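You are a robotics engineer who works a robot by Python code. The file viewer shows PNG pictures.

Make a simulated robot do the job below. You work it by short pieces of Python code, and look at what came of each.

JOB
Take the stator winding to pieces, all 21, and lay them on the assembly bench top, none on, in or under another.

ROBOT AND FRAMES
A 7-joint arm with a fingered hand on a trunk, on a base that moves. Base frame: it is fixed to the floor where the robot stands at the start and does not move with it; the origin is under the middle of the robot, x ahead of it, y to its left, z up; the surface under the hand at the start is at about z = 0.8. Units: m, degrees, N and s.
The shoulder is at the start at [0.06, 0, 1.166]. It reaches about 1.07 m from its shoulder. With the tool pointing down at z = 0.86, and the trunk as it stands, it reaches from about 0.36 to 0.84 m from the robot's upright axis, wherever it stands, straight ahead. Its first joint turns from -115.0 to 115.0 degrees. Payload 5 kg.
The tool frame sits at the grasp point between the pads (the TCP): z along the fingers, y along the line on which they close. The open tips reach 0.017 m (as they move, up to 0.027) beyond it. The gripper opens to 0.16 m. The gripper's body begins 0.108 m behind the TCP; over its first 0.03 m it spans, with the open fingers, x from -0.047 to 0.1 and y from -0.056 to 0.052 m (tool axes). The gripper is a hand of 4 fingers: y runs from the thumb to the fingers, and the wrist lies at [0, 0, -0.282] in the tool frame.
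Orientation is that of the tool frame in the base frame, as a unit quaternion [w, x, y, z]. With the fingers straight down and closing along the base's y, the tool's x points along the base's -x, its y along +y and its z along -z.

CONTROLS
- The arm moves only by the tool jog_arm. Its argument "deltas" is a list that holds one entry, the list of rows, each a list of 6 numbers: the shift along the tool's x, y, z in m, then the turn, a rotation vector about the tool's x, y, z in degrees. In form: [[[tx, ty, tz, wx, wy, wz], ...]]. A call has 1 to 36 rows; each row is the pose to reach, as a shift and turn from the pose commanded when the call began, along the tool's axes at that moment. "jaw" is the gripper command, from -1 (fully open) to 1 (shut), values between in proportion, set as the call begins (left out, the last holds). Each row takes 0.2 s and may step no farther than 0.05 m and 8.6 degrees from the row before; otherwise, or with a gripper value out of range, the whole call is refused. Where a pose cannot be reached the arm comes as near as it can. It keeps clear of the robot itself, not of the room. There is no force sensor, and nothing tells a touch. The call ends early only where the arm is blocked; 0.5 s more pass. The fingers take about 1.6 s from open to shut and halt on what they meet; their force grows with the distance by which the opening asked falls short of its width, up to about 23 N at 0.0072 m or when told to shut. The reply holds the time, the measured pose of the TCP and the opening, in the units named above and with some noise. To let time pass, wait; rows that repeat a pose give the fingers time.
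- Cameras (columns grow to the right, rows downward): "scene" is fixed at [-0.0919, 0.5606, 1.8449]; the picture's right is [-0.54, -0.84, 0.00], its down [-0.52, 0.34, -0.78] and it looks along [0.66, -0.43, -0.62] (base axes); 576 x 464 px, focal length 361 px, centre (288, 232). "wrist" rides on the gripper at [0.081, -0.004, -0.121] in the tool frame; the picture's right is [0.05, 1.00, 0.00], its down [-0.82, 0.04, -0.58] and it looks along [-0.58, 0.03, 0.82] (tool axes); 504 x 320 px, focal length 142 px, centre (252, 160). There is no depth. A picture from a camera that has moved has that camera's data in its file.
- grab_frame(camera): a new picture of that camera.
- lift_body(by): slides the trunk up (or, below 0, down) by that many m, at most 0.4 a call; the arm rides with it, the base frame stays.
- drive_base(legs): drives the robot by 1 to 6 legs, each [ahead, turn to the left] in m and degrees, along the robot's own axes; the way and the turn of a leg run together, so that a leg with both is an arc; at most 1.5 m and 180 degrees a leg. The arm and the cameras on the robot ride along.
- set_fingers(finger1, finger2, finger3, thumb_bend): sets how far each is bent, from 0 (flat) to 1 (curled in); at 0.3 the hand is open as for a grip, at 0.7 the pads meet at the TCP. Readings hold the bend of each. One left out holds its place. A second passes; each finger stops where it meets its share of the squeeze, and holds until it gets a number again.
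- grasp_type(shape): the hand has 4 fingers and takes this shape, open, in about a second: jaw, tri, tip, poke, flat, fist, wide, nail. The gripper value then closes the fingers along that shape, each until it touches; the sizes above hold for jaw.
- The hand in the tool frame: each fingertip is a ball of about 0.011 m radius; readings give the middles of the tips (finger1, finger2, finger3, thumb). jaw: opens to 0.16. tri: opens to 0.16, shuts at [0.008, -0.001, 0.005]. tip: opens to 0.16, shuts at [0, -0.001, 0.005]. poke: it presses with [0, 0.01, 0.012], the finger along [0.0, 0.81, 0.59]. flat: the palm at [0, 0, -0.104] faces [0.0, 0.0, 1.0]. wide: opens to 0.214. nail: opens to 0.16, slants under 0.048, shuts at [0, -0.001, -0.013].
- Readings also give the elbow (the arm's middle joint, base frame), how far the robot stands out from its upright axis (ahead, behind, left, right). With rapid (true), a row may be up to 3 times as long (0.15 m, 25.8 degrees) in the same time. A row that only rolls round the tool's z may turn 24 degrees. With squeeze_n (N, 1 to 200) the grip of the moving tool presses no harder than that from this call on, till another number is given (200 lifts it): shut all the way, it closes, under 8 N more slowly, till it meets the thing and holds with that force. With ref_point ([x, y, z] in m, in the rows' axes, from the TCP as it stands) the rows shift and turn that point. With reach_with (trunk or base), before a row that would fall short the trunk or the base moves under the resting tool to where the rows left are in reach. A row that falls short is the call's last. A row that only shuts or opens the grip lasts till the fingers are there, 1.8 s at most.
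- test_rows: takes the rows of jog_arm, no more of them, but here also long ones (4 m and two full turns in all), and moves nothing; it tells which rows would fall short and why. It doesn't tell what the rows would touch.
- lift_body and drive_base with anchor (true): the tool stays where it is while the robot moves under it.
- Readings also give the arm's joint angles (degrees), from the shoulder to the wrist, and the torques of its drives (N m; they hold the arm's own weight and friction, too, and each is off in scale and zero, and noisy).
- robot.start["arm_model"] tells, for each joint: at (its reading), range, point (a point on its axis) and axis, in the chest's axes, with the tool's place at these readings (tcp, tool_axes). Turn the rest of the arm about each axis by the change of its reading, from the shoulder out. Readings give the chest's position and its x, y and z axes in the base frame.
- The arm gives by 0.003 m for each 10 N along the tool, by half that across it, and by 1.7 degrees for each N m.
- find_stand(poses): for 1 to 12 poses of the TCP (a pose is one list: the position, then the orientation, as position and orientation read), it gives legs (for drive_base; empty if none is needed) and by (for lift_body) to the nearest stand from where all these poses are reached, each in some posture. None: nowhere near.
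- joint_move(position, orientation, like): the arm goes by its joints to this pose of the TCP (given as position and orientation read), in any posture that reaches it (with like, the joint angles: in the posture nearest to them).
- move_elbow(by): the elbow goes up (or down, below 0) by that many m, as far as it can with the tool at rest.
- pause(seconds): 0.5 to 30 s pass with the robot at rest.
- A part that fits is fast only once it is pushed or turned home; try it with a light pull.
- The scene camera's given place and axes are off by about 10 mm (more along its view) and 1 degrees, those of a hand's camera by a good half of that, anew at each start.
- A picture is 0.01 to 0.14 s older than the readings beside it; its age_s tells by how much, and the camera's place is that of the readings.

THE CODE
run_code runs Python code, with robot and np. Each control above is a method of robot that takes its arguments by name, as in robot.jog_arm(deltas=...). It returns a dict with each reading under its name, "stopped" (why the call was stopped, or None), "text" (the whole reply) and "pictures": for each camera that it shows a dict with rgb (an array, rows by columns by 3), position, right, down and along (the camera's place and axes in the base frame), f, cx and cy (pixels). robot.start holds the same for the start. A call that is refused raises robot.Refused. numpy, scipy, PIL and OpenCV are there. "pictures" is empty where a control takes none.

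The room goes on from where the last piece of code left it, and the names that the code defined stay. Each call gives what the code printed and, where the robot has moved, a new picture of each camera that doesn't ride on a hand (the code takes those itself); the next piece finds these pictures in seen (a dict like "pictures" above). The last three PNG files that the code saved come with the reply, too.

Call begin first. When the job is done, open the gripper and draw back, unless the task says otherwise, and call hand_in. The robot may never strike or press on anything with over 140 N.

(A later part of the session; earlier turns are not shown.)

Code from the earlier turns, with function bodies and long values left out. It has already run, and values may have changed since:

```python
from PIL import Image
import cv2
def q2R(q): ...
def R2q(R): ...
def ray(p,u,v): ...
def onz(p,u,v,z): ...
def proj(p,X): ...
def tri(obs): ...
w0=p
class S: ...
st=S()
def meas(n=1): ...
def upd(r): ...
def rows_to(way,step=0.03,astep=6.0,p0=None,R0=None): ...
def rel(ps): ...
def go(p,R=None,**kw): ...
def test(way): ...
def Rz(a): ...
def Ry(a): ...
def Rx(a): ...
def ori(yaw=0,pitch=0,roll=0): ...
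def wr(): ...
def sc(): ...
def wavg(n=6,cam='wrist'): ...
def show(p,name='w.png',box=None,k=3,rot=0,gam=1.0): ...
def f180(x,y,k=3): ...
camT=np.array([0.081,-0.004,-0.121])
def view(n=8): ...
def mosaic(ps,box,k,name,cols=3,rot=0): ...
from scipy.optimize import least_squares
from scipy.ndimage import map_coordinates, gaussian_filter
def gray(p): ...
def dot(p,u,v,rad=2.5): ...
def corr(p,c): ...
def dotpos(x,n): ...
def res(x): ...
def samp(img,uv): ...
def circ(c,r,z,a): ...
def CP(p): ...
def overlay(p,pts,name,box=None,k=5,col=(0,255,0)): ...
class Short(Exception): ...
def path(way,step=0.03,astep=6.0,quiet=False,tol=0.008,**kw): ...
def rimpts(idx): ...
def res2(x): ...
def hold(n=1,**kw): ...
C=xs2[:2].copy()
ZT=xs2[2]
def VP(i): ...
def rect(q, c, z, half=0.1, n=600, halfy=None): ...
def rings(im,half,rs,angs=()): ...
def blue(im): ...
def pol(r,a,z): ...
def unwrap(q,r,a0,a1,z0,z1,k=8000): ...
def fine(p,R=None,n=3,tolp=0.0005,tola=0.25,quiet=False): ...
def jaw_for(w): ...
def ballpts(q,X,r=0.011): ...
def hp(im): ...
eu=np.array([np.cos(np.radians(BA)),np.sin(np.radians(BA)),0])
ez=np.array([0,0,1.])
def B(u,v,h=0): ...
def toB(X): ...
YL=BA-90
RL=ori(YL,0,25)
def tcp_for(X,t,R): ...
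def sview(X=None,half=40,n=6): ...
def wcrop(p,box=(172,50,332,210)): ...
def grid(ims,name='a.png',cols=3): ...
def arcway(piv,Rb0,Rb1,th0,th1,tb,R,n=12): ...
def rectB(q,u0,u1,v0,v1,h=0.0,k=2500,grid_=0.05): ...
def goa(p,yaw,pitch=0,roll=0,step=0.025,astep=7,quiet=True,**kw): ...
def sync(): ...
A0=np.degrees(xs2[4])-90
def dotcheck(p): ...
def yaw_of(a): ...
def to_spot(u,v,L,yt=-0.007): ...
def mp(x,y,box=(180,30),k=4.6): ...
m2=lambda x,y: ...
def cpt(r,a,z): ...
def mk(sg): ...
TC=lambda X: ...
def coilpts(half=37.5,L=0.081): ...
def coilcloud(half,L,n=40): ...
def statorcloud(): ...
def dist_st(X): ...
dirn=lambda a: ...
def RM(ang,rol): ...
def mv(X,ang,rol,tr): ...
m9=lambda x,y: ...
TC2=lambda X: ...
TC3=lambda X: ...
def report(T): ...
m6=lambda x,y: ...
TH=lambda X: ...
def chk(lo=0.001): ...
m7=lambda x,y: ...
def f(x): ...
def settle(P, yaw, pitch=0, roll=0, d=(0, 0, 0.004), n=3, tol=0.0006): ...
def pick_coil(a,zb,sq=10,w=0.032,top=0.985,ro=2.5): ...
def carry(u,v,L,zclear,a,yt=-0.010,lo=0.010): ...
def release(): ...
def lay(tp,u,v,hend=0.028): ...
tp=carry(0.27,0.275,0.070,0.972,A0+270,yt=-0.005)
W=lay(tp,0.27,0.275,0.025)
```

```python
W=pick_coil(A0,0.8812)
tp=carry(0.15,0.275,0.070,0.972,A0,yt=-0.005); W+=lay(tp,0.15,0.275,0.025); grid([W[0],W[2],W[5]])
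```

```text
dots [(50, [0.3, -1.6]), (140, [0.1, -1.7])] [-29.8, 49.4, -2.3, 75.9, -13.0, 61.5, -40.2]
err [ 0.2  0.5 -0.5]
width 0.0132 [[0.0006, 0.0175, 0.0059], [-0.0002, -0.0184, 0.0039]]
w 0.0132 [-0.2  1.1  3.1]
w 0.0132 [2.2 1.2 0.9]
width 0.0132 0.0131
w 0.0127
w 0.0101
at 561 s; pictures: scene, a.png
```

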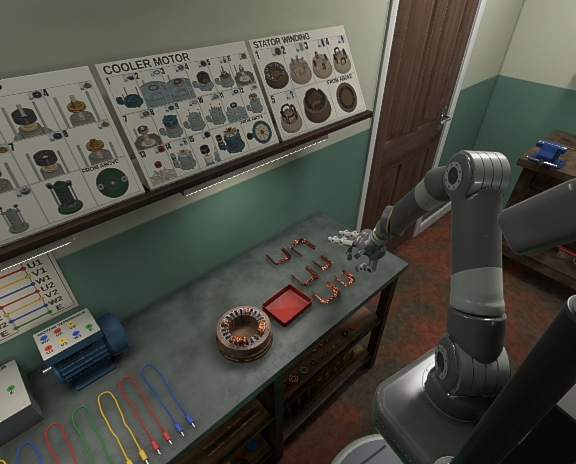

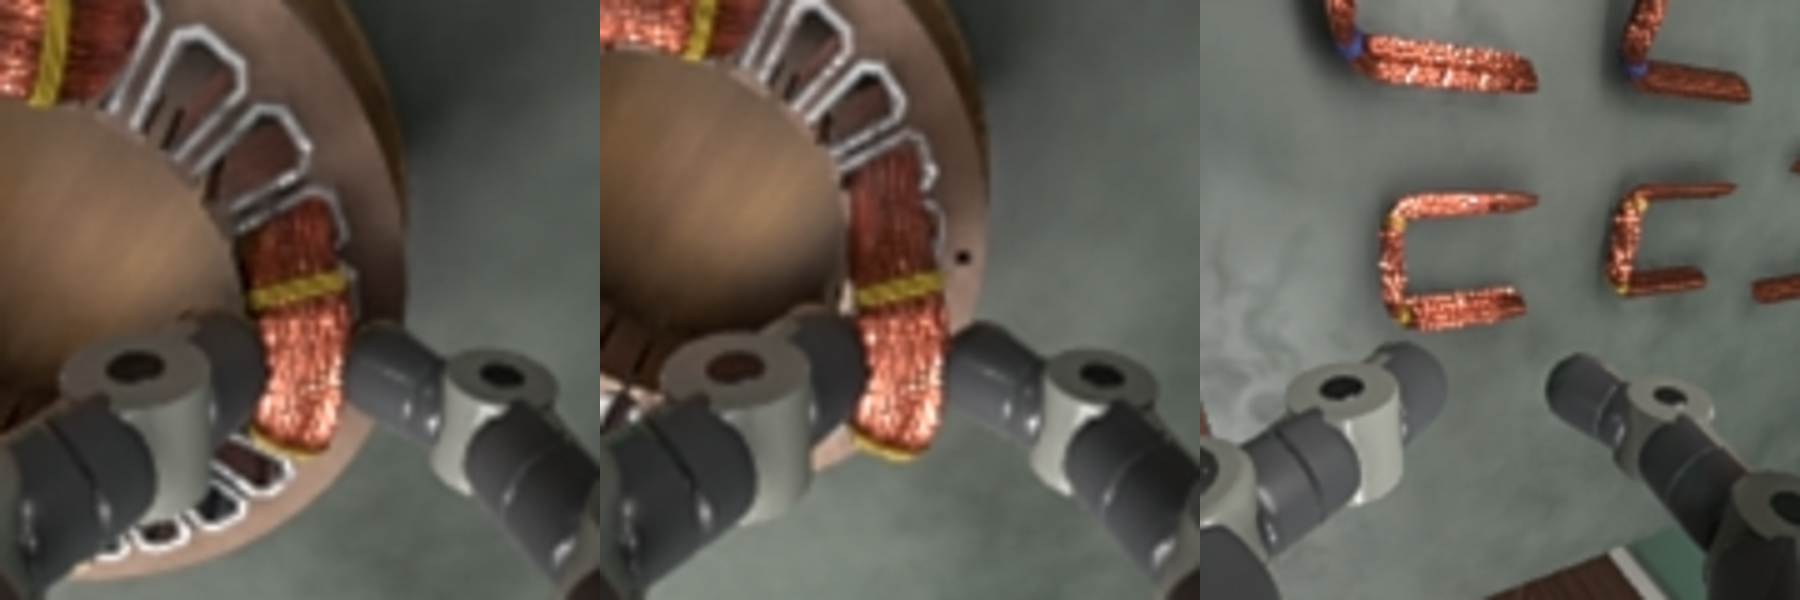

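```python
W=pick_coil(A0+180,0.8812)
tp=carry(0.27,0.185,0.070,0.972,A0+180,yt=-0.005,lo=0.008); W+=lay(tp,0.27,0.185,0.025); grid([W[0],W[2],W[5]])
```

```text
dots [(230, [-0.7, 1.0]), (320, [0.1, 0.9])] [-58.8, 48.2, -47.5, 98.4, 23.1, 64.5, 108.1]
err [-0.8  0.4 -1.6]
width 0.014 [[0.001, 0.0154, 0.0058], [0.0004, -0.0197, 0.0029]]
w 0.014 [-0.6  2.  -0.5]
w 0.0134 [0.9 0.8 0.4]
width 0.0134 0.0135
w 0.0118
w 0.0086
at 612 s; pictures: scene, a.png
```

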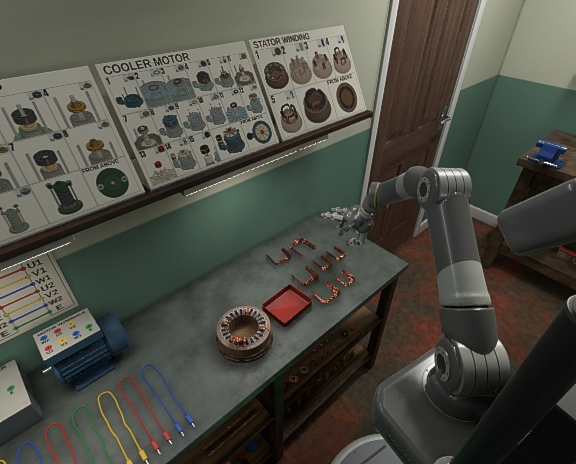

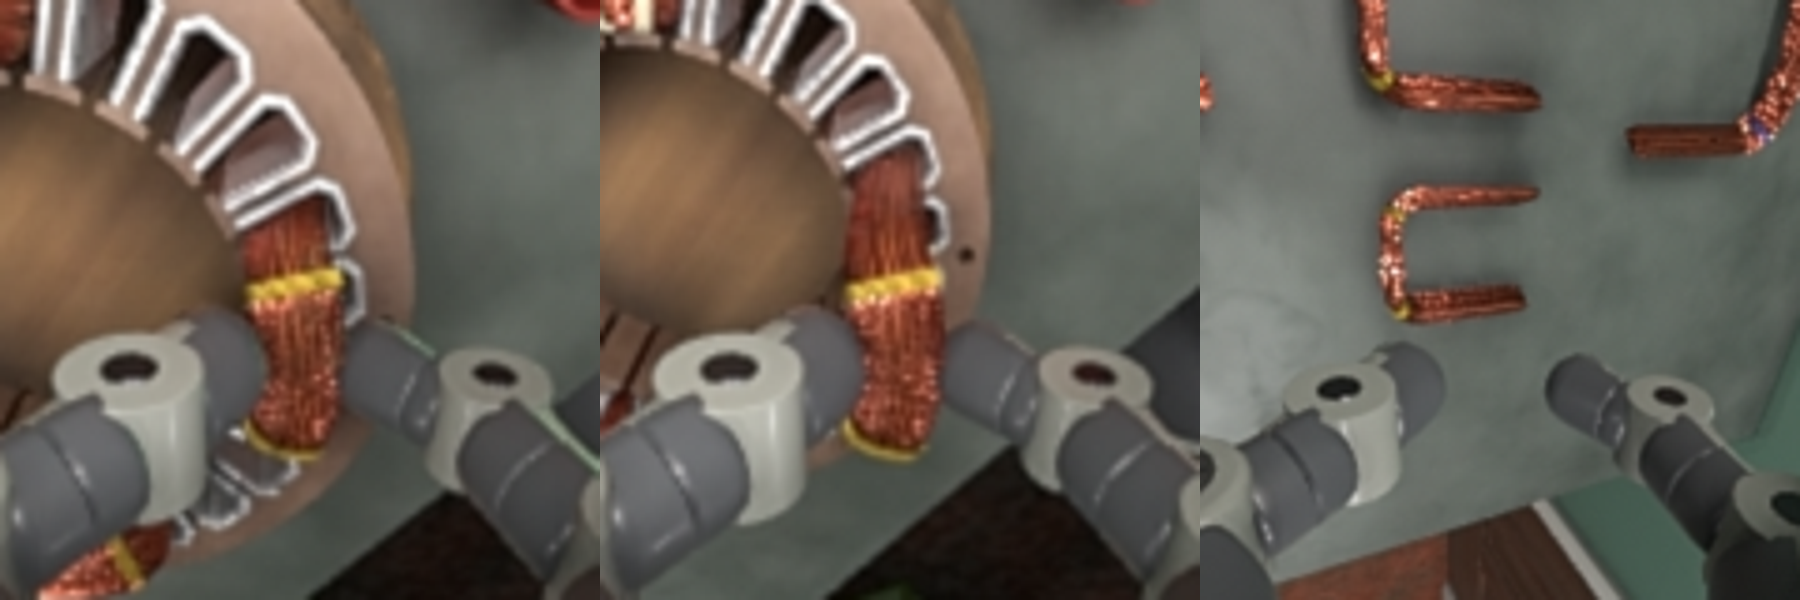

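```python
W=pick_coil(A0+90,0.8812)
tp=carry(0.15,0.185,0.070,0.972,A0+90,yt=-0.005,lo=0.008); W+=lay(tp,0.15,0.185,0.025); grid([W[0],W[2],W[5]])
```

```text
dots [(140, [-0.1, 1.0]), (230, [-0.1, 0.7])] [-10.9, 44.5, 28.2, 92.0, -37.6, 58.7, -108.5]
err [ 0.1 -0.5  0.2]
width 0.014 [[0.0, 0.0159, 0.0064], [0.0004, -0.0203, 0.0036]]
w 0.0139 [ 0.9 -0.2 -1.1]
w 0.0139 [ 1.   0.5 -0.7]
width 0.0139 0.0142
w 0.0135
w 0.012
at 664 s; pictures: scene, a.png
```

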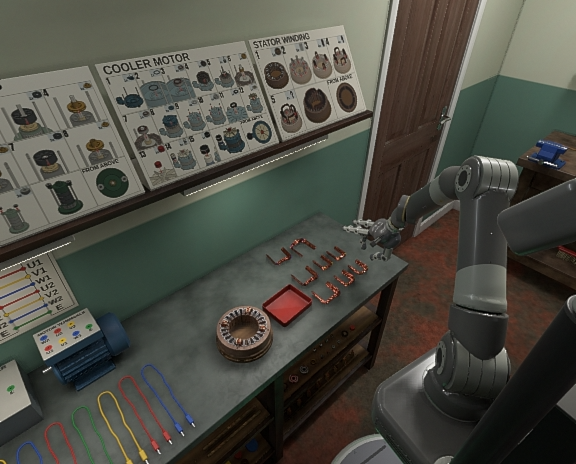

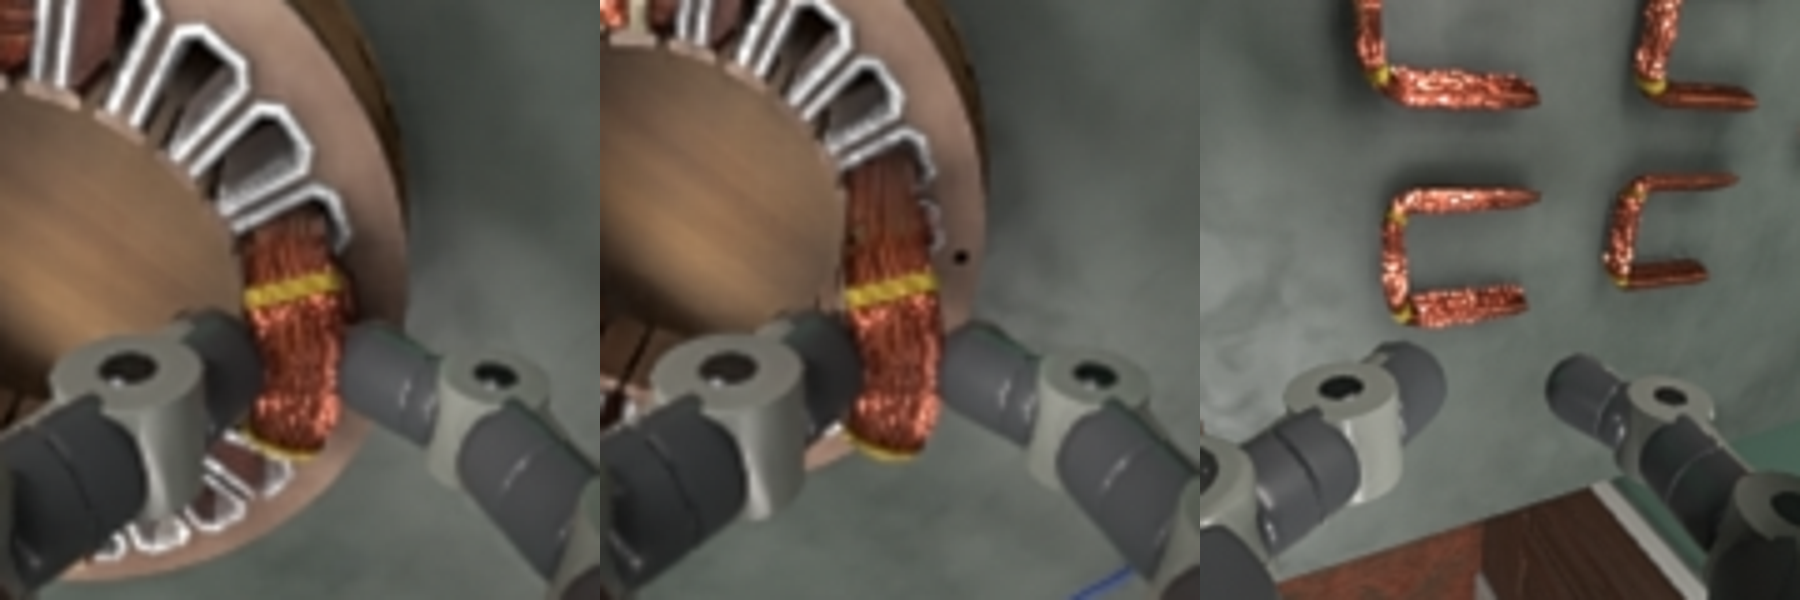

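```python
goa(B(0.15,0.4,0.18),-40,0,0); upd(robot.grasp_type(shape='wide')); hold(1,jaw=-1,squeeze_n=200)
def camgo(X,yaw,pitch,**kw):
    R_=ori(yaw,pitch,0); goa(np.array(X)-R_@camT,yaw,pitch,0,**kw)
goa(np.r_[C,0.97],49.5,0,0)
camgo(pol(0.08,229.5,0.985),49.5,10); pa=view(16); print(dotcheck(pa))
camgo(pol(0.11,229.5,0.945),49.5,35); pb=view(16); print(dotcheck(pb))
camgo(pol(0.118,229.5,0.912),49.5,52); pc=view(16); print(dotcheck(pc))
show(pa,'a.png',box=(130,0,370,150),k=6,rot=180); show(pb,'b.png',box=(100,0,400,170),k=5,rot=180); show(pc,'c.png',box=(100,0,400,170),k=5,rot=180)
```

```text
[(140, [-0.1, -0.3]), (230, [0.4, 0.2]), (320, [-0.6, 0.4])]
[(140, [0.3, -0.7]), (320, [1.5, -0.9])]
[(140, [-0.2, 1.1]), (320, [-2.0, 0.2])]
at 677 s; pictures: scene, a.png, b.png, c.png
```

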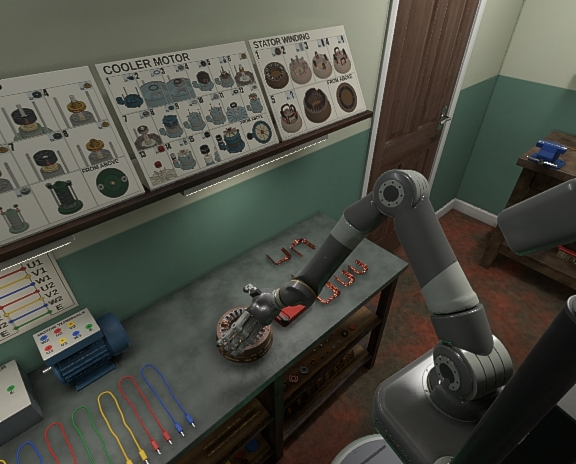

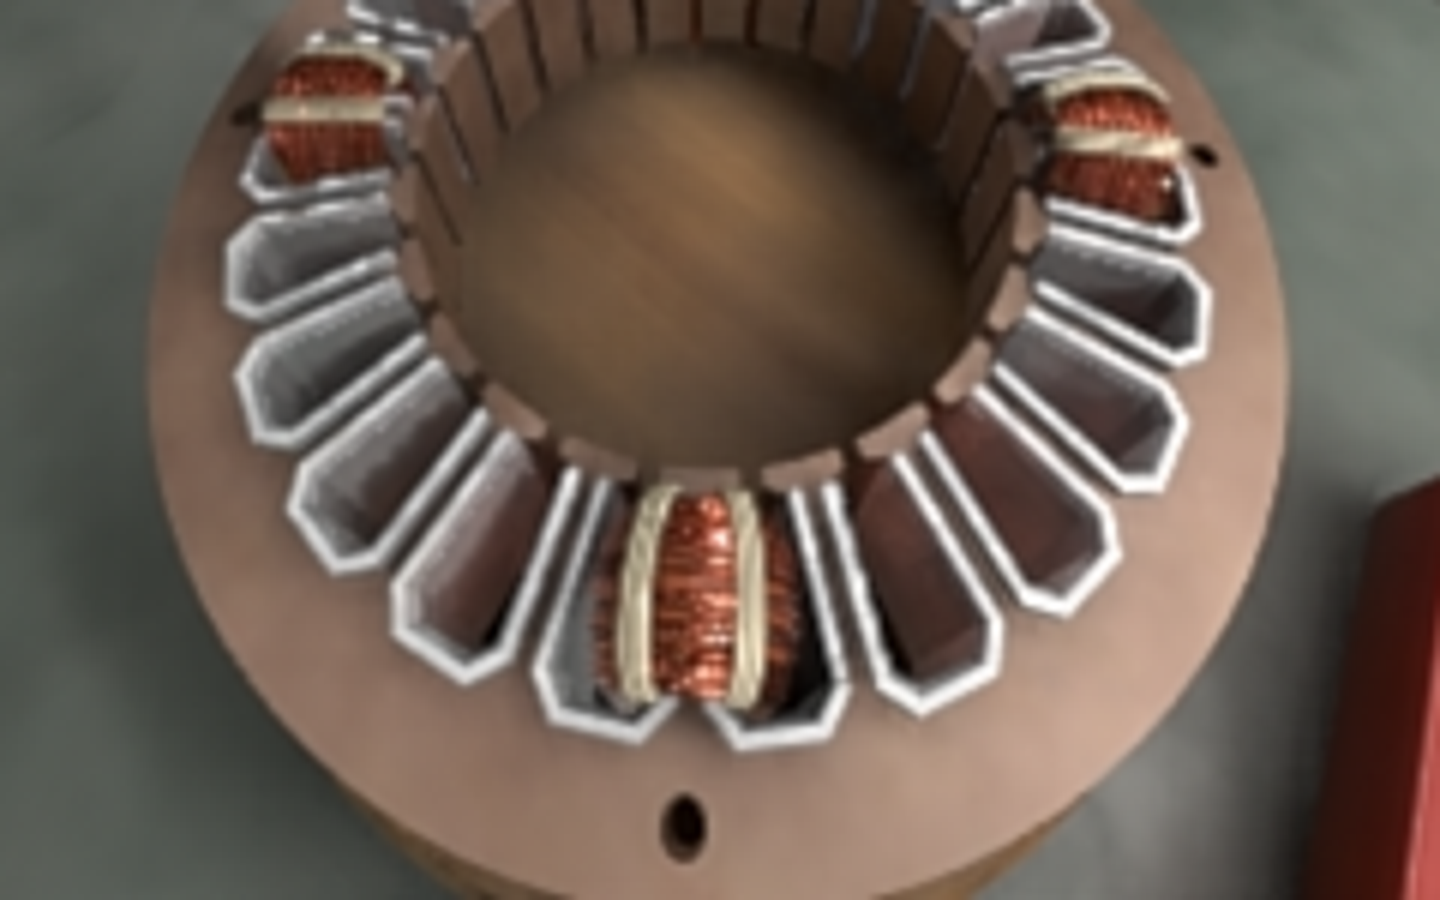

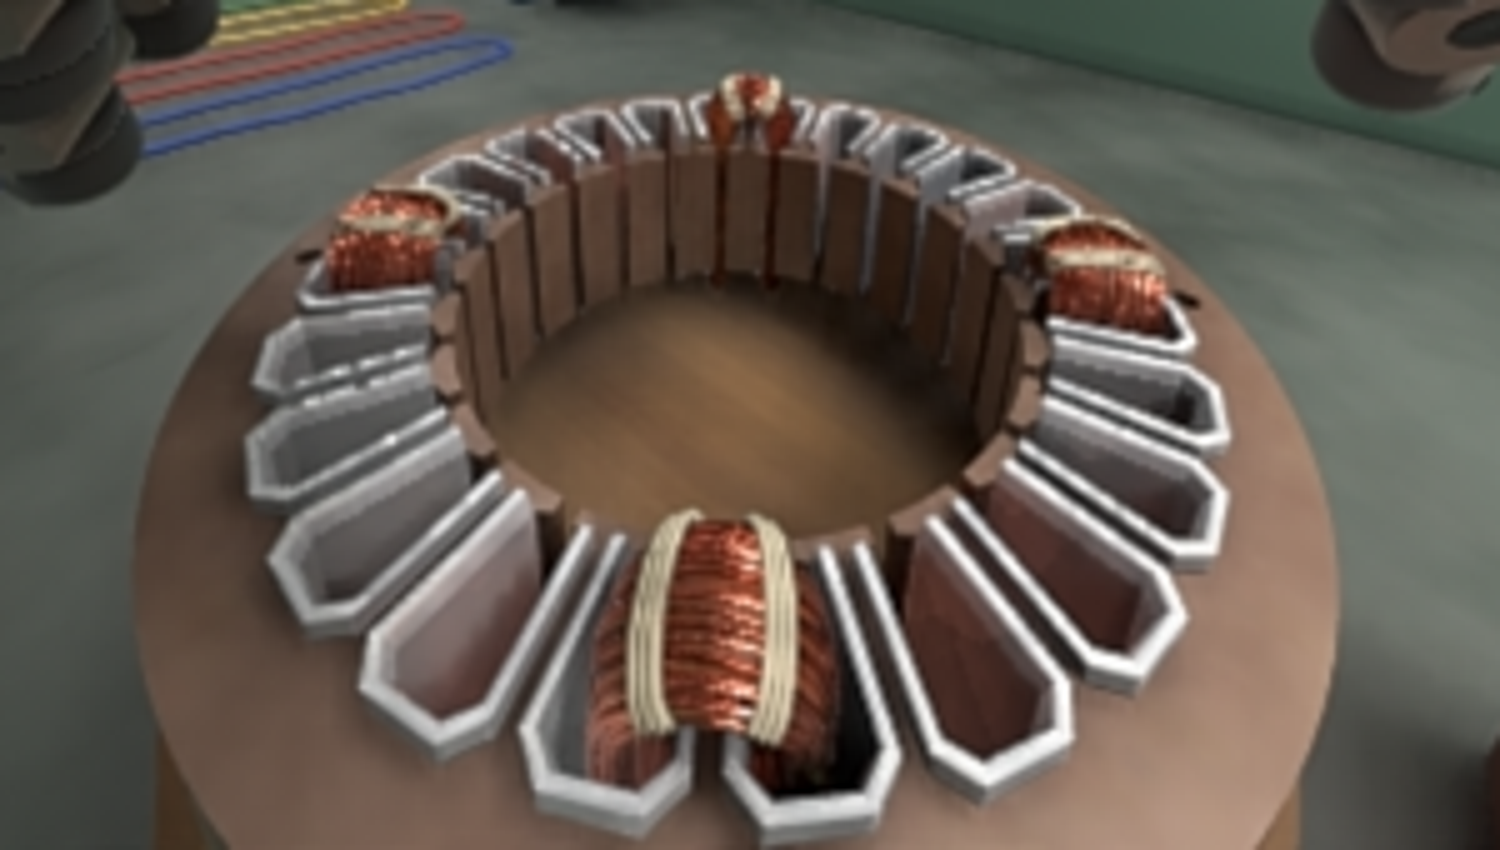

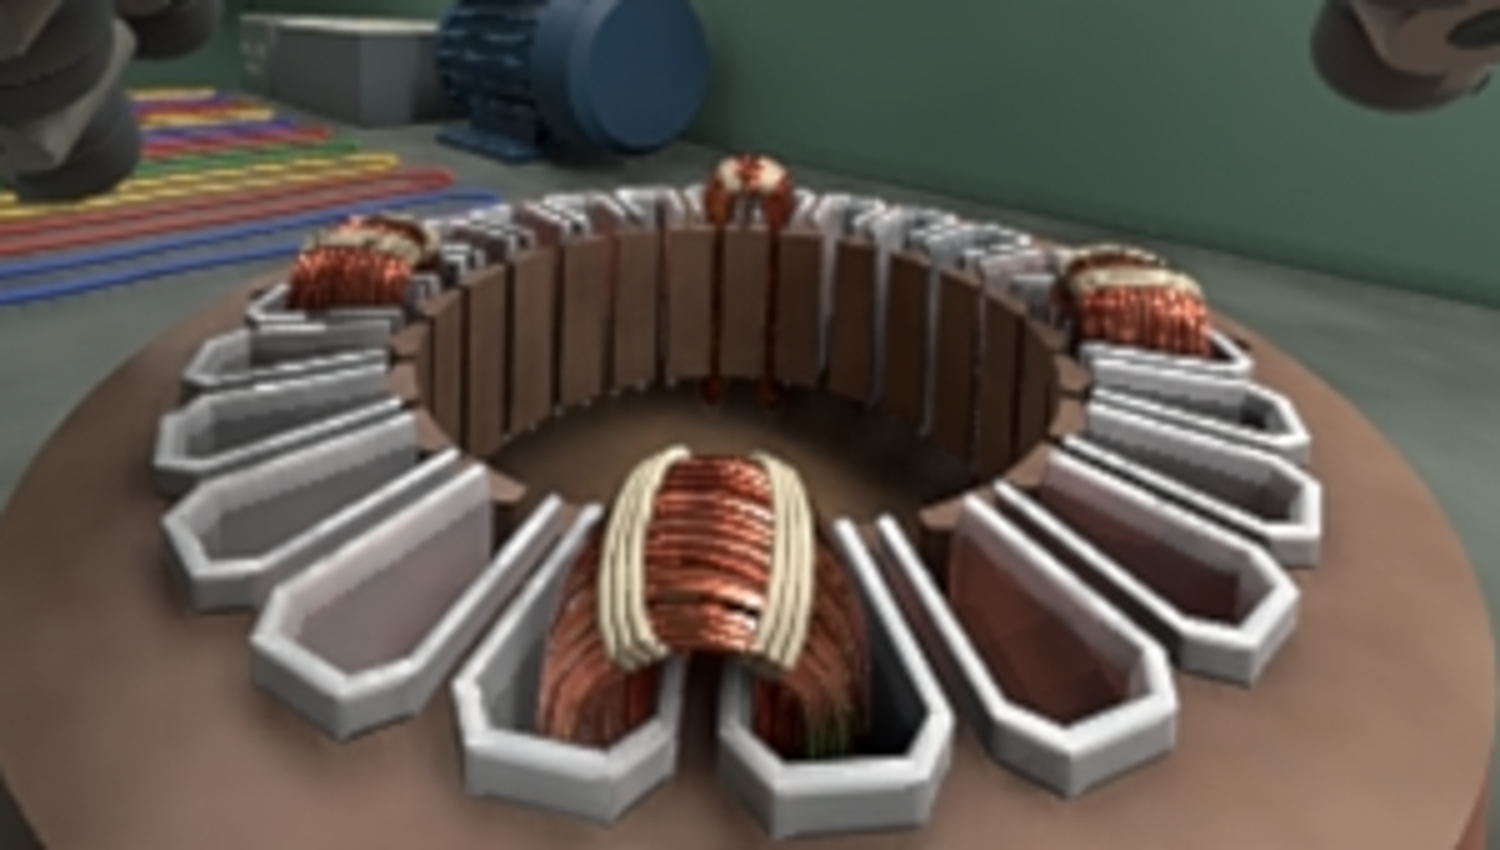

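```python
def refine(p):
    # small per-view shift so that the rivet dots and the rim agree with the model
    q=CP(p); g=gaussian_filter(p['rgb'][...,0].astype(float),0.5); Ed=[]
    ca=np.degrees(np.arctan2(*(q['position'][:2]-C)[::-1]))
    for a in np.arange(ca-100,ca+101,5):
        rr=np.arange(0.084,0.093,0.0002); uv=proj(q,circ(C,rr,ZT,a+0*rr))
        if uv.min()<2 or uv[:,0].max()>502 or uv[:,1].max()>300: continue
        d=np.gradient(gaussian_filter(samp(g,uv),2)); j=np.argmin(d)
        if 2<j<len(rr)-3 and d[j]<-0.6: Ed.append(uv[j])
    Dd=[]
    for k in range(4):
        a=A0+90*k
        if abs((a-ca+180)%360-180)<110:
            X=pol(0.0818,a,ZT); uv=proj(q,X)
            if 8<uv[0]<496 and 8<uv[1]<300: Dd.append((X,dot(p,*uv,rad=3.5)))
    def f(x):
        qq=corr(q,np.r_[x,0]); o=[(np.hypot(*(onz(qq,*uv,ZT)[:2]-C))-0.088)/0.0005 for uv in Ed]
        for X,uv in Dd: o+=list((proj(qq,X)-uv)/0.4)
        return np.r_[o,x[:3]/0.001,x[3:]/0.002]
    s=least_squares(f,np.zeros(6),loss='soft_l1',x_scale=0.001); return corr(q,np.r_[s.x,0])
def local(q,a,z,r0=0.045,r1=0.09,hw=0.035,k=20000,gr=0.005):
    rs=np.linspace(r1,r0,int((r1-r0)*k)); ts=np.linspace(hw,-hw,int(2*hw*k)); Rr,Tt=np.meshgrid(rs,ts,indexing='ij')
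    X=np.r_[C,z]+Rr[...,None]*dirn(a)+Tt[...,None]*dirn(a+90); uv=proj(q,X).astype(np.float32)-.5
    im=cv2.remap(q['rgb'],uv[...,0],uv[...,1],cv2.INTER_CUBIC)
    if gr:
        for r_ in np.arange(np.ceil(r0/gr)*gr,r1,gr): y=min(int((r1-r_)*k),im.shape[0]-1); im[y,::8]=(0,255,0); cv2.putText(im,'%.0f'%(r_*1000),(0,y),0,0.5,(255,255,0))
        for t in np.arange(-np.floor(hw/gr)*gr,hw,gr): x=min(int((hw-t)*k),im.shape[1]-1); im[::8,x]=(0,255,0)
    return im
qa,qb,qc=refine(pa),refine(pb),refine(pc); print([(x['position']-CP(p)['position'])*1000 for x,p in zip((qa,qb,qc),(pa,pb,pc))])
Image.fromarray(np.vstack([local(q,207,0.8655,0.046,0.082,0.022) for q in(qa,qc)])).save('a.png')
Image.fromarray(unwrap(qc,0.0765,205,255,0.856,0.880,22000)).save('b.png')
for nm,o in [('outer top of arch',[(qa,370-678/6,150-698/6),(qb,400-712/5,170-730/5),(qc,400-705/5,170-648/5)]),('inner top',[(qa,370-705/6,150-493/6),(qb,400-722/5,170-520/5),(qc,400-720/5,170-457/5)])]:
    X,e=tri(o); print(nm,np.hypot(*(X[:2]-C)),X[2],e)
```

```text
[array([-0.0352, -0.3907,  0.6988]), array([-1.0248,  0.8625,  0.3214]), array([-0.7951,  0.1591, -0.1873])]
outer top of arch 0.07273565642027598 0.8712847840355482 [array([-1.6454, -0.0836]), array([1.2222, 0.151 ]), array([1.4547, 0.0521])]
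inner top 0.05504979930914745 0.8730446958830215 [array([ 0.6499, -0.0955]), array([-0.4989,  0.244 ]), array([-0.3954, -0.1822])]
at 677 s; pictures: a.png, b.png
```

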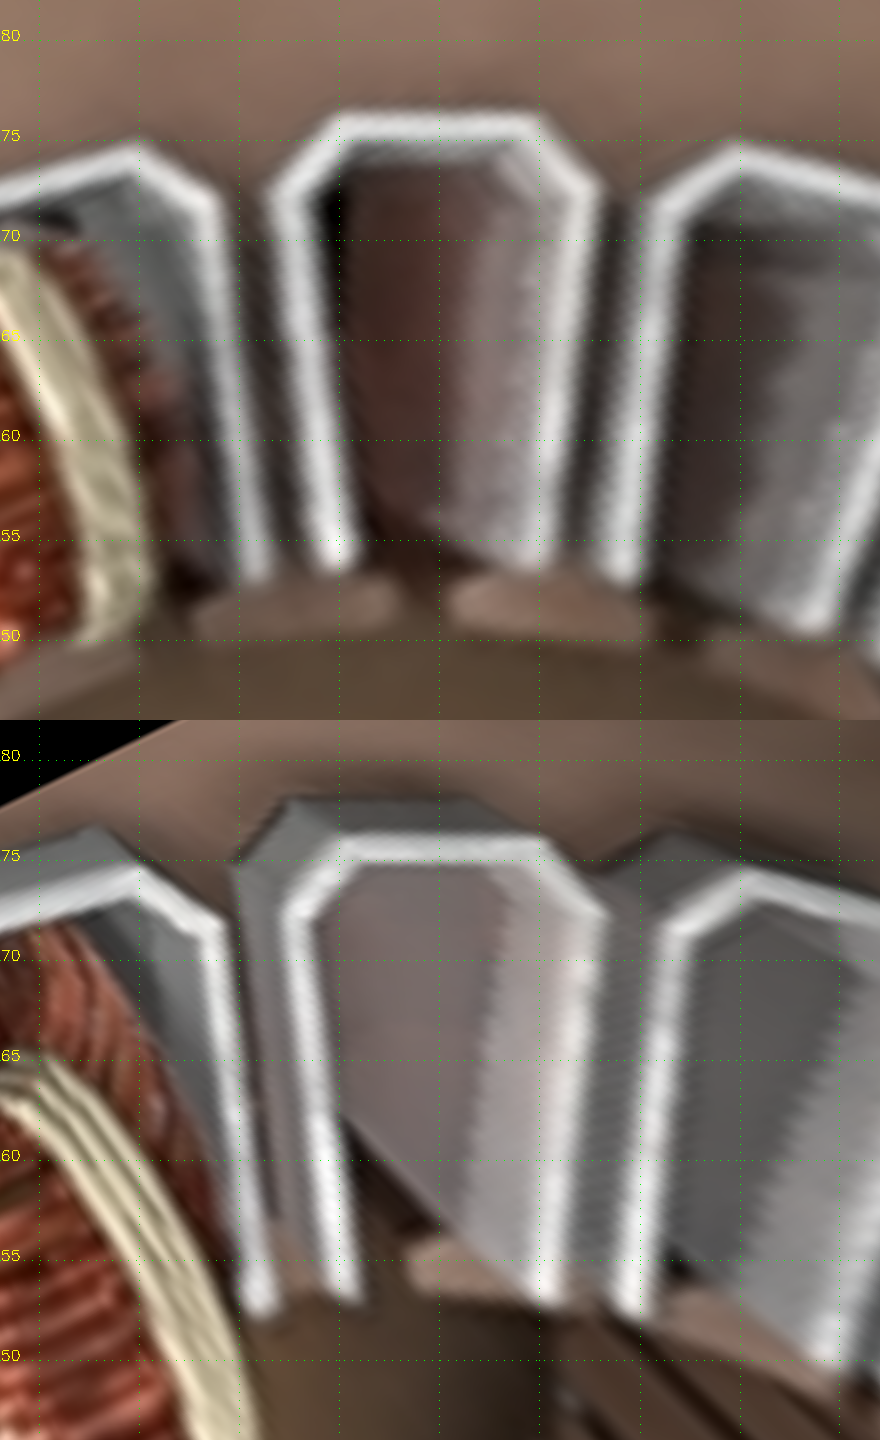

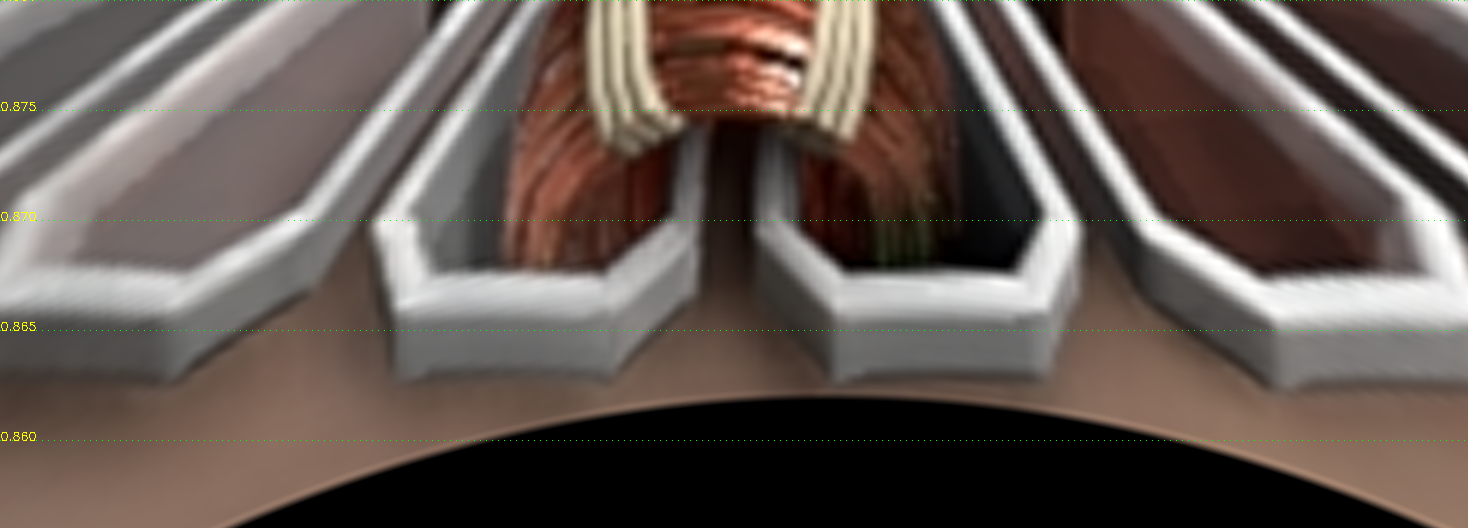

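```python
camgo(pol(0.11,229.5,0.96),49.5,35); goa(np.r_[C,0.97],30,0,0)
upd(robot.grasp_type(shape='tip')); hold(2,jaw=jaw_for(0.026),squeeze_n=200)
a=A0+90; yaw=yaw_of(a); ro=5; R_=ori(yaw,0,ro)
goa(pol(0.063,a,0.93),yaw,0,ro); sync(); P=pol(0.0625,a,0.886); print(settle(P,yaw,0,ro)); print(dotcheck(view()))
def tipsW(): return st.p+np.array(st.r['fingertips'])@st.R.T
c0=st.cp.copy(); e0=st.p-st.cp
for i in range(1,13):
    go(c0-0.001*i*ez,quiet=True); T=tipsW(); dz=(st.p-st.cp-e0)[2]*1000
    print(i,'tcp z %.4f dz %.1f'%(st.p[2],dz),'finger z %.4f r %.4f thumb z %.4f r %.4f'%(T[1,2],np.hypot(*(T[1,:2]-C)),T[3,2],np.hypot(*(T[3,:2]-C))),st.r['joint torques'])
    if dz>1.6: break
grid([wcrop(view(),(190,80,310,200))])
```

```text
[ 0.2 -0.3 -0.1]
[(140, [0.4, -0.4]), (230, [0.2, 0.0])]
1 tcp z 0.8840 dz -0.9 finger z 0.8805 r 0.0870 thumb z 0.8772 r 0.0375 [0.2, -23.18, 5.21, -6.45, 0.27, 0.03, 0.23]
2 tcp z 0.8827 dz -1.2 finger z 0.8792 r 0.0865 thumb z 0.8759 r 0.0370 [0.41, -22.9, 5.12, -6.89, 0.21, -0.02, 0.08]
3 tcp z 0.8831 dz 0.2 finger z 0.8796 r 0.0867 thumb z 0.8763 r 0.0372 [0.2, -23.41, 5.86, -6.94, 0.29, 0.09, 0.06]
4 tcp z 0.8814 dz -0.5 finger z 0.8779 r 0.0868 thumb z 0.8746 r 0.0373 [0.55, -23.2, 6.14, -6.62, 0.26, 0.27, -0.02]
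5 tcp z 0.8814 dz 0.5 finger z 0.8779 r 0.0868 thumb z 0.8746 r 0.0374 [0.44, -22.38, 6.11, -7.0, 0.32, -0.07, 0.0]
6 tcp z 0.8803 dz 0.4 finger z 0.8768 r 0.0871 thumb z 0.8735 r 0.0376 [0.15, -22.67, 5.97, -6.58, 0.21, 0.08, 0.12]
7 tcp z 0.8775 dz -1.4 finger z 0.8740 r 0.0854 thumb z 0.8707 r 0.0359 [0.09, -23.21, 5.48, -6.95, 0.23, -0.07, 0.14]
8 tcp z 0.8774 dz -0.5 finger z 0.8739 r 0.0876 thumb z 0.8706 r 0.0381 [0.78, -23.15, 5.39, -6.75, 0.41, -0.03, 0.15]
9 tcp z 0.8771 dz 0.2 finger z 0.8736 r 0.0876 thumb z 0.8702 r 0.0381 [-0.23, -21.69, 5.75, -6.21, 0.17, -0.17, 0.04]
10 tcp z 0.8784 dz 2.5 finger z 0.8749 r 0.0862 thumb z 0.8715 r 0.0368 [0.95, -20.94, 4.4, -6.4, 0.13, -0.09, 0.06]
at 698 s; pictures: scene, a.png
```

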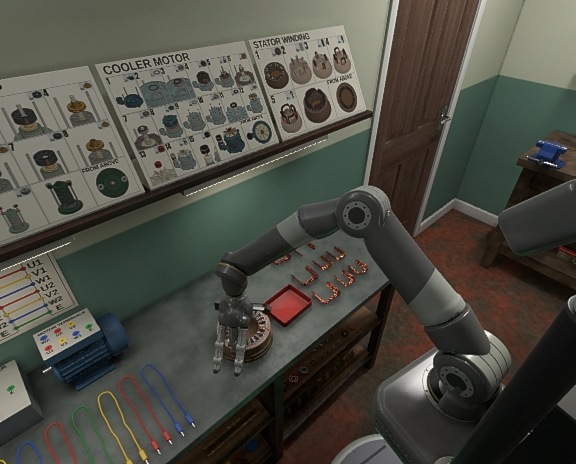

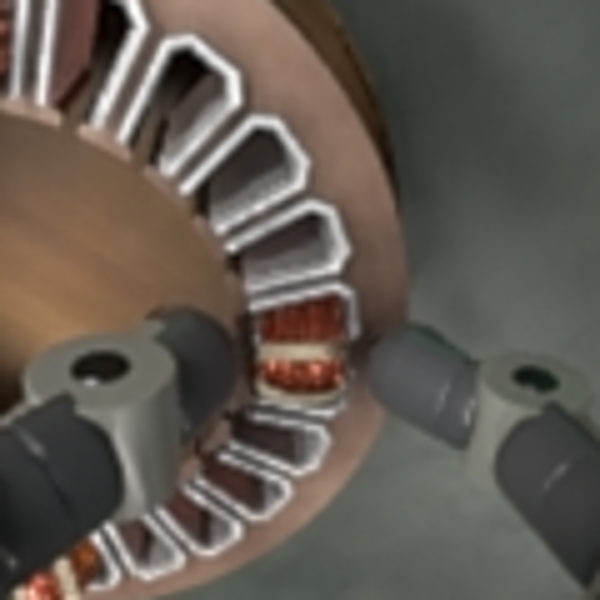

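```python
goa(st.cp+0.0022*ez,yaw,0,2.5,step=0.002,astep=1); T=tipsW(); print(T[1::2],st.r['joint torques'])
box=(205,100,295,190); W=[wcrop(view(),box)]
hold(3,jaw=1,squeeze_n=7); W.append(wcrop(view(),box)); T=tipsW(); print(st.r['width'],T[1::2],np.hypot(*(T[1::2,:2]-C).T),st.r['joint torques'])
go(st.cp+0.01*ez,step=0.002); W.append(wcrop(view(),box))
go(st.cp+0.02*ez,step=0.003); W.append(wcrop(view(),box)); grid(W,cols=2)
```

```text
[[0.5436 0.333  0.8731]
 [0.5809 0.3009 0.8741]] [0.81, -21.55, 4.36, -5.95, -0.06, -0.21, 0.13]
0.0142 [[0.5488 0.3275 0.8748]
 [0.5767 0.3042 0.8747]] [0.0801 0.0438] [0.74, -22.09, 4.64, -5.11, 0.05, -0.02, 0.02]
at [0.5625 0.3151 0.8893] err mm [ 0.1 -0.9  0.3] deg [ 0.  -0.3 -0.2] w 0.0138
at [0.5618 0.316  0.9081] err mm [-0.6 -0.  -0.9] deg [ 0.  -0.3 -0.2] w 0.0138
at 706 s; pictures: scene, a.png
```

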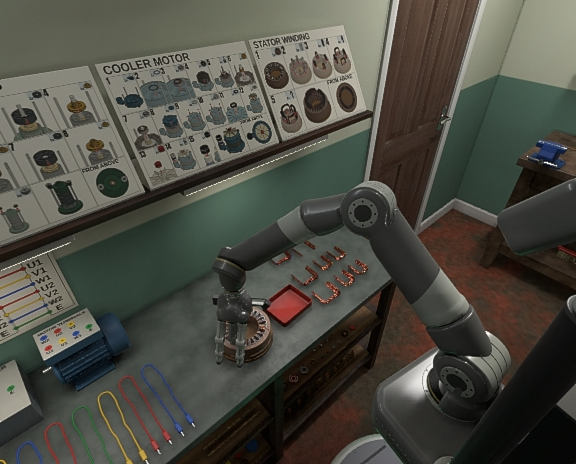

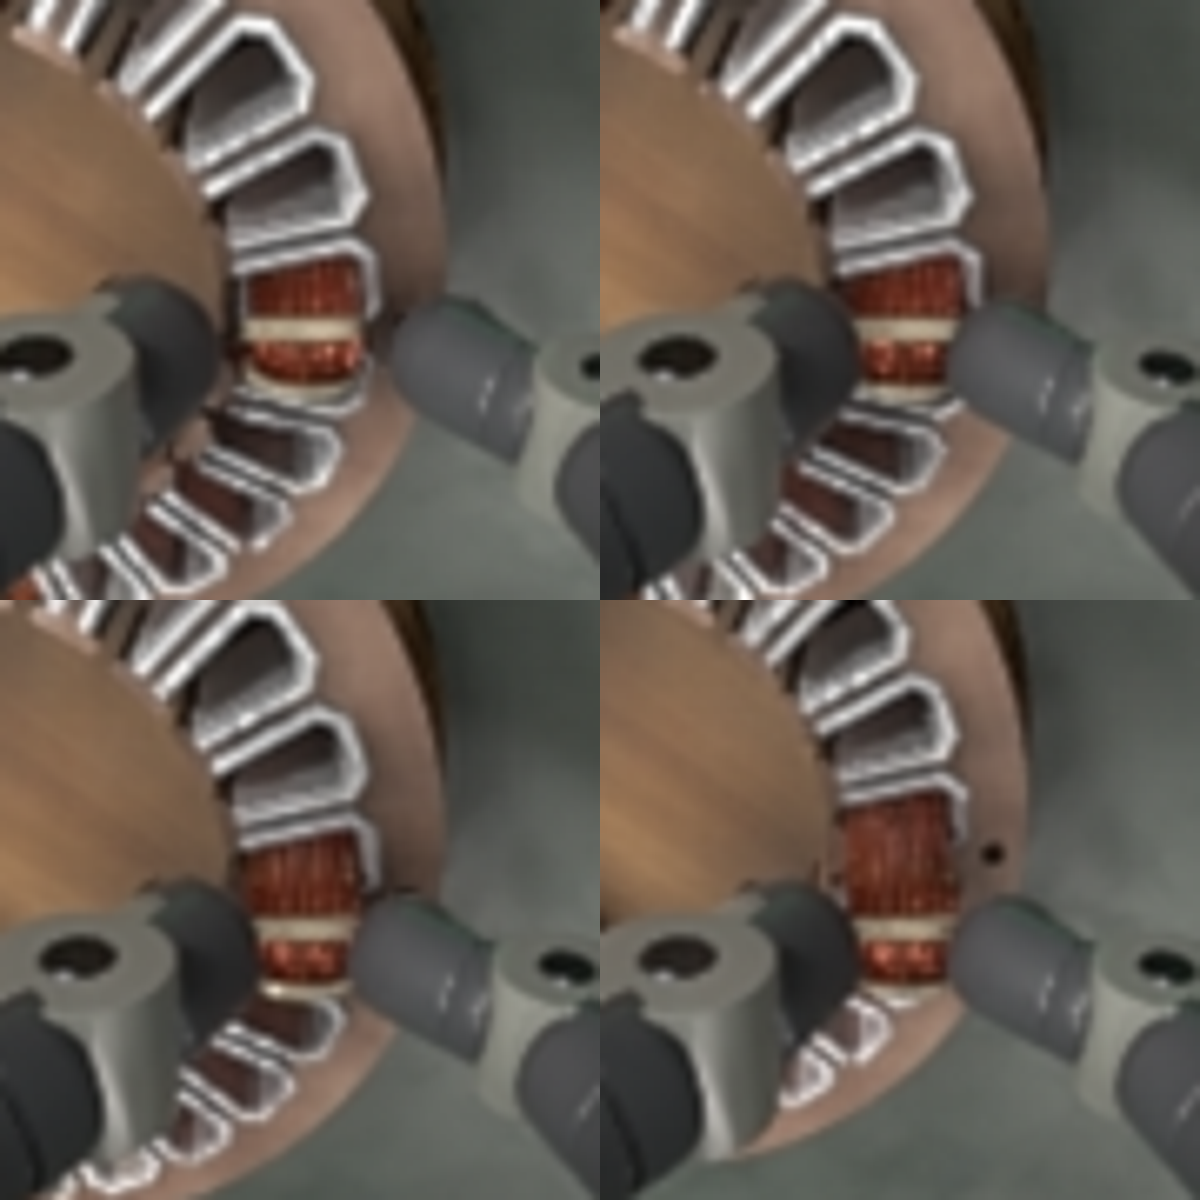

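```python
print('motor end',toB(onz(VP(0),995/3,600/3,0.87)),toB(tri([(VP(4),778/3,745/3),(CP(w0),1330/3,585/3)])[0]))
def carry2(u,v,L,zclear,a,via,yt=-0.002,lo=0.008):
    go(np.r_[st.cp[:2],zclear],step=0.005,quiet=True); chk(lo); w0=st.r['width']
    tp=tcp_for(B(u,v),(0,yt,0.005+L),RL)
    goa(st.cp+0.035*dirn(a),*st.ang,step=0.008); chk(lo)
    y0=st.ang[0]
    for i,(uu,vv) in enumerate(via):
        mid=B(uu,vv,0); mid[2]=st.cp[2]; f_=(i+1)/(len(via)+0.3)
        goa(mid,y0+(YL-y0)*f_,0,0,step=0.012,astep=5); chk(lo)
    goa(np.r_[tp[:2]-0.01*eu[:2],tp[2]+0.06],YL,0,25,step=0.012,astep=4); chk(lo)
    sync(); goa(tp+0.010*ez,YL,0,25,step=0.008); chk(lo); print('width',w0,st.r['width']); return tp
tp=carry2(0.33,0.925,0.0625,0.95,a,[(0.17,0.91)]); W=lay(tp,0.33,0.925,0.024); grid(W)
```

```text
motor end [0.374 1.    0.07 ] [ 0.5215  1.1979 -0.0003]
width 0.0136 0.0135
w 0.0141
w 0.0002
at 732 s; pictures: scene, a.png
```

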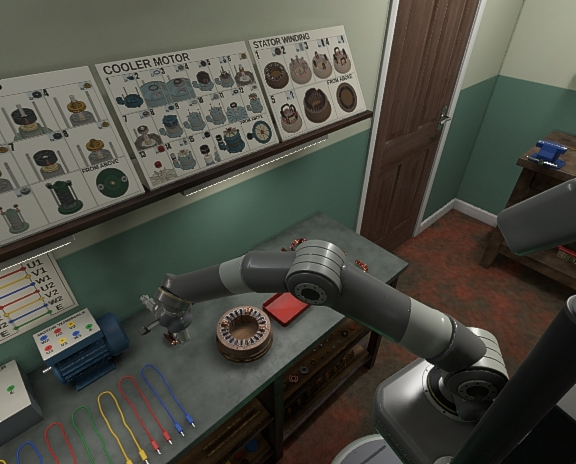

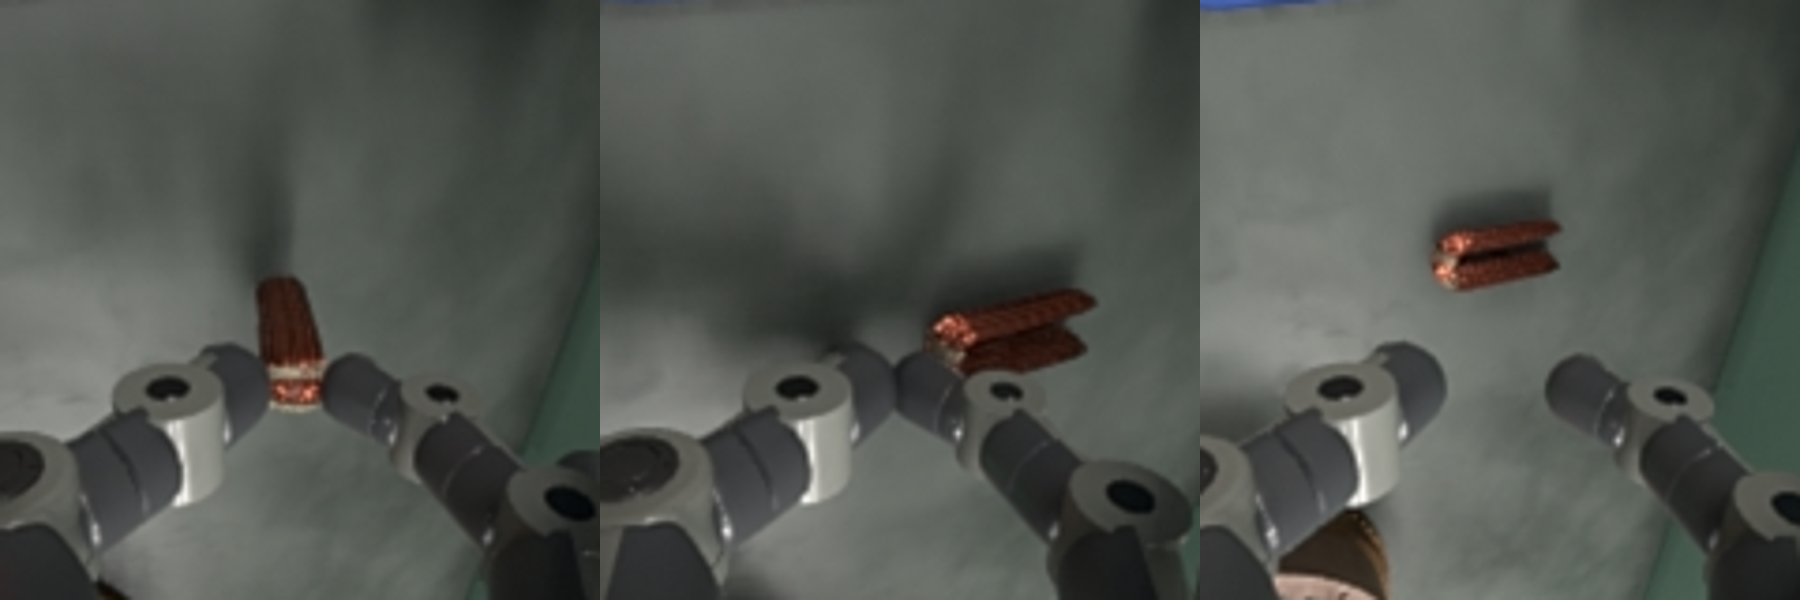

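```python
def pick_small(a,sq=7,ro=2.5):
    yaw=yaw_of(a); R_=ori(yaw,0,ro); P=pol(0.0628,a,0.8788)
    if st.cp[2]<0.95: goa(np.r_[st.cp[:2],0.96],*st.ang)
    hold(1,jaw=jaw_for(0.026),squeeze_n=200)
    goa(np.r_[P[:2],0.96],yaw,0,ro,step=0.035,astep=8)
    sync(); goa(P+0.025*ez,yaw,0,ro,step=0.015); sync(); p=view(); print('dots',dotcheck(p),st.r['joint angles'])
    print('err',settle(P+0.004*ez,yaw,0,ro,tol=0.0008)); tq=st.r['joint torques']
    go(st.cp-0.0045*ez,step=0.0015,quiet=True); T=tipsW(); print(T[1::2,2],tq,st.r['joint torques'])
    box=(205,100,295,190)
    hold(3,jaw=1,squeeze_n=sq); W=[wcrop(view(4),box)]; T=tipsW(); print('width',st.r['width'],T[1::2,2],np.hypot(*(T[1::2,:2]-C).T))
    if not 0.010<st.r['width']<0.019: grid(W); raise Short('grip')
    go(st.cp+0.01*ez,step=0.002,quiet=True); go(st.cp+0.02*ez,step=0.003,quiet=True); print('w',st.r['width']); W.append(wcrop(view(4),box)); return W
W=pick_small(A0); chk(0.009)
tp=carry2(0.22,0.925,0.0625,0.95,A0,[(0.21,0.88)]); W+=lay(tp,0.22,0.925,0.032); grid([W[0],W[1],W[4]])
```

```text
dots [(50, [-0.3, 0.2]), (140, [0.4, 0.2])] [-22.7, 50.5, 8.9, 75.6, -24.0, 61.3, -33.5]
err [-1.2 -0.5 -0.4]
[0.8751 0.8747] [0.45, -26.41, 2.94, -7.99, -0.01, -0.27, 0.16] [0.35, -24.64, 2.92, -7.93, 0.18, -0.17, 0.15]
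width 0.0147 [0.8748 0.8742] [0.0784 0.0428]
w 0.0139
width 0.0139 0.0139
w 0.0003
at 770 s; pictures: scene, a.png
```

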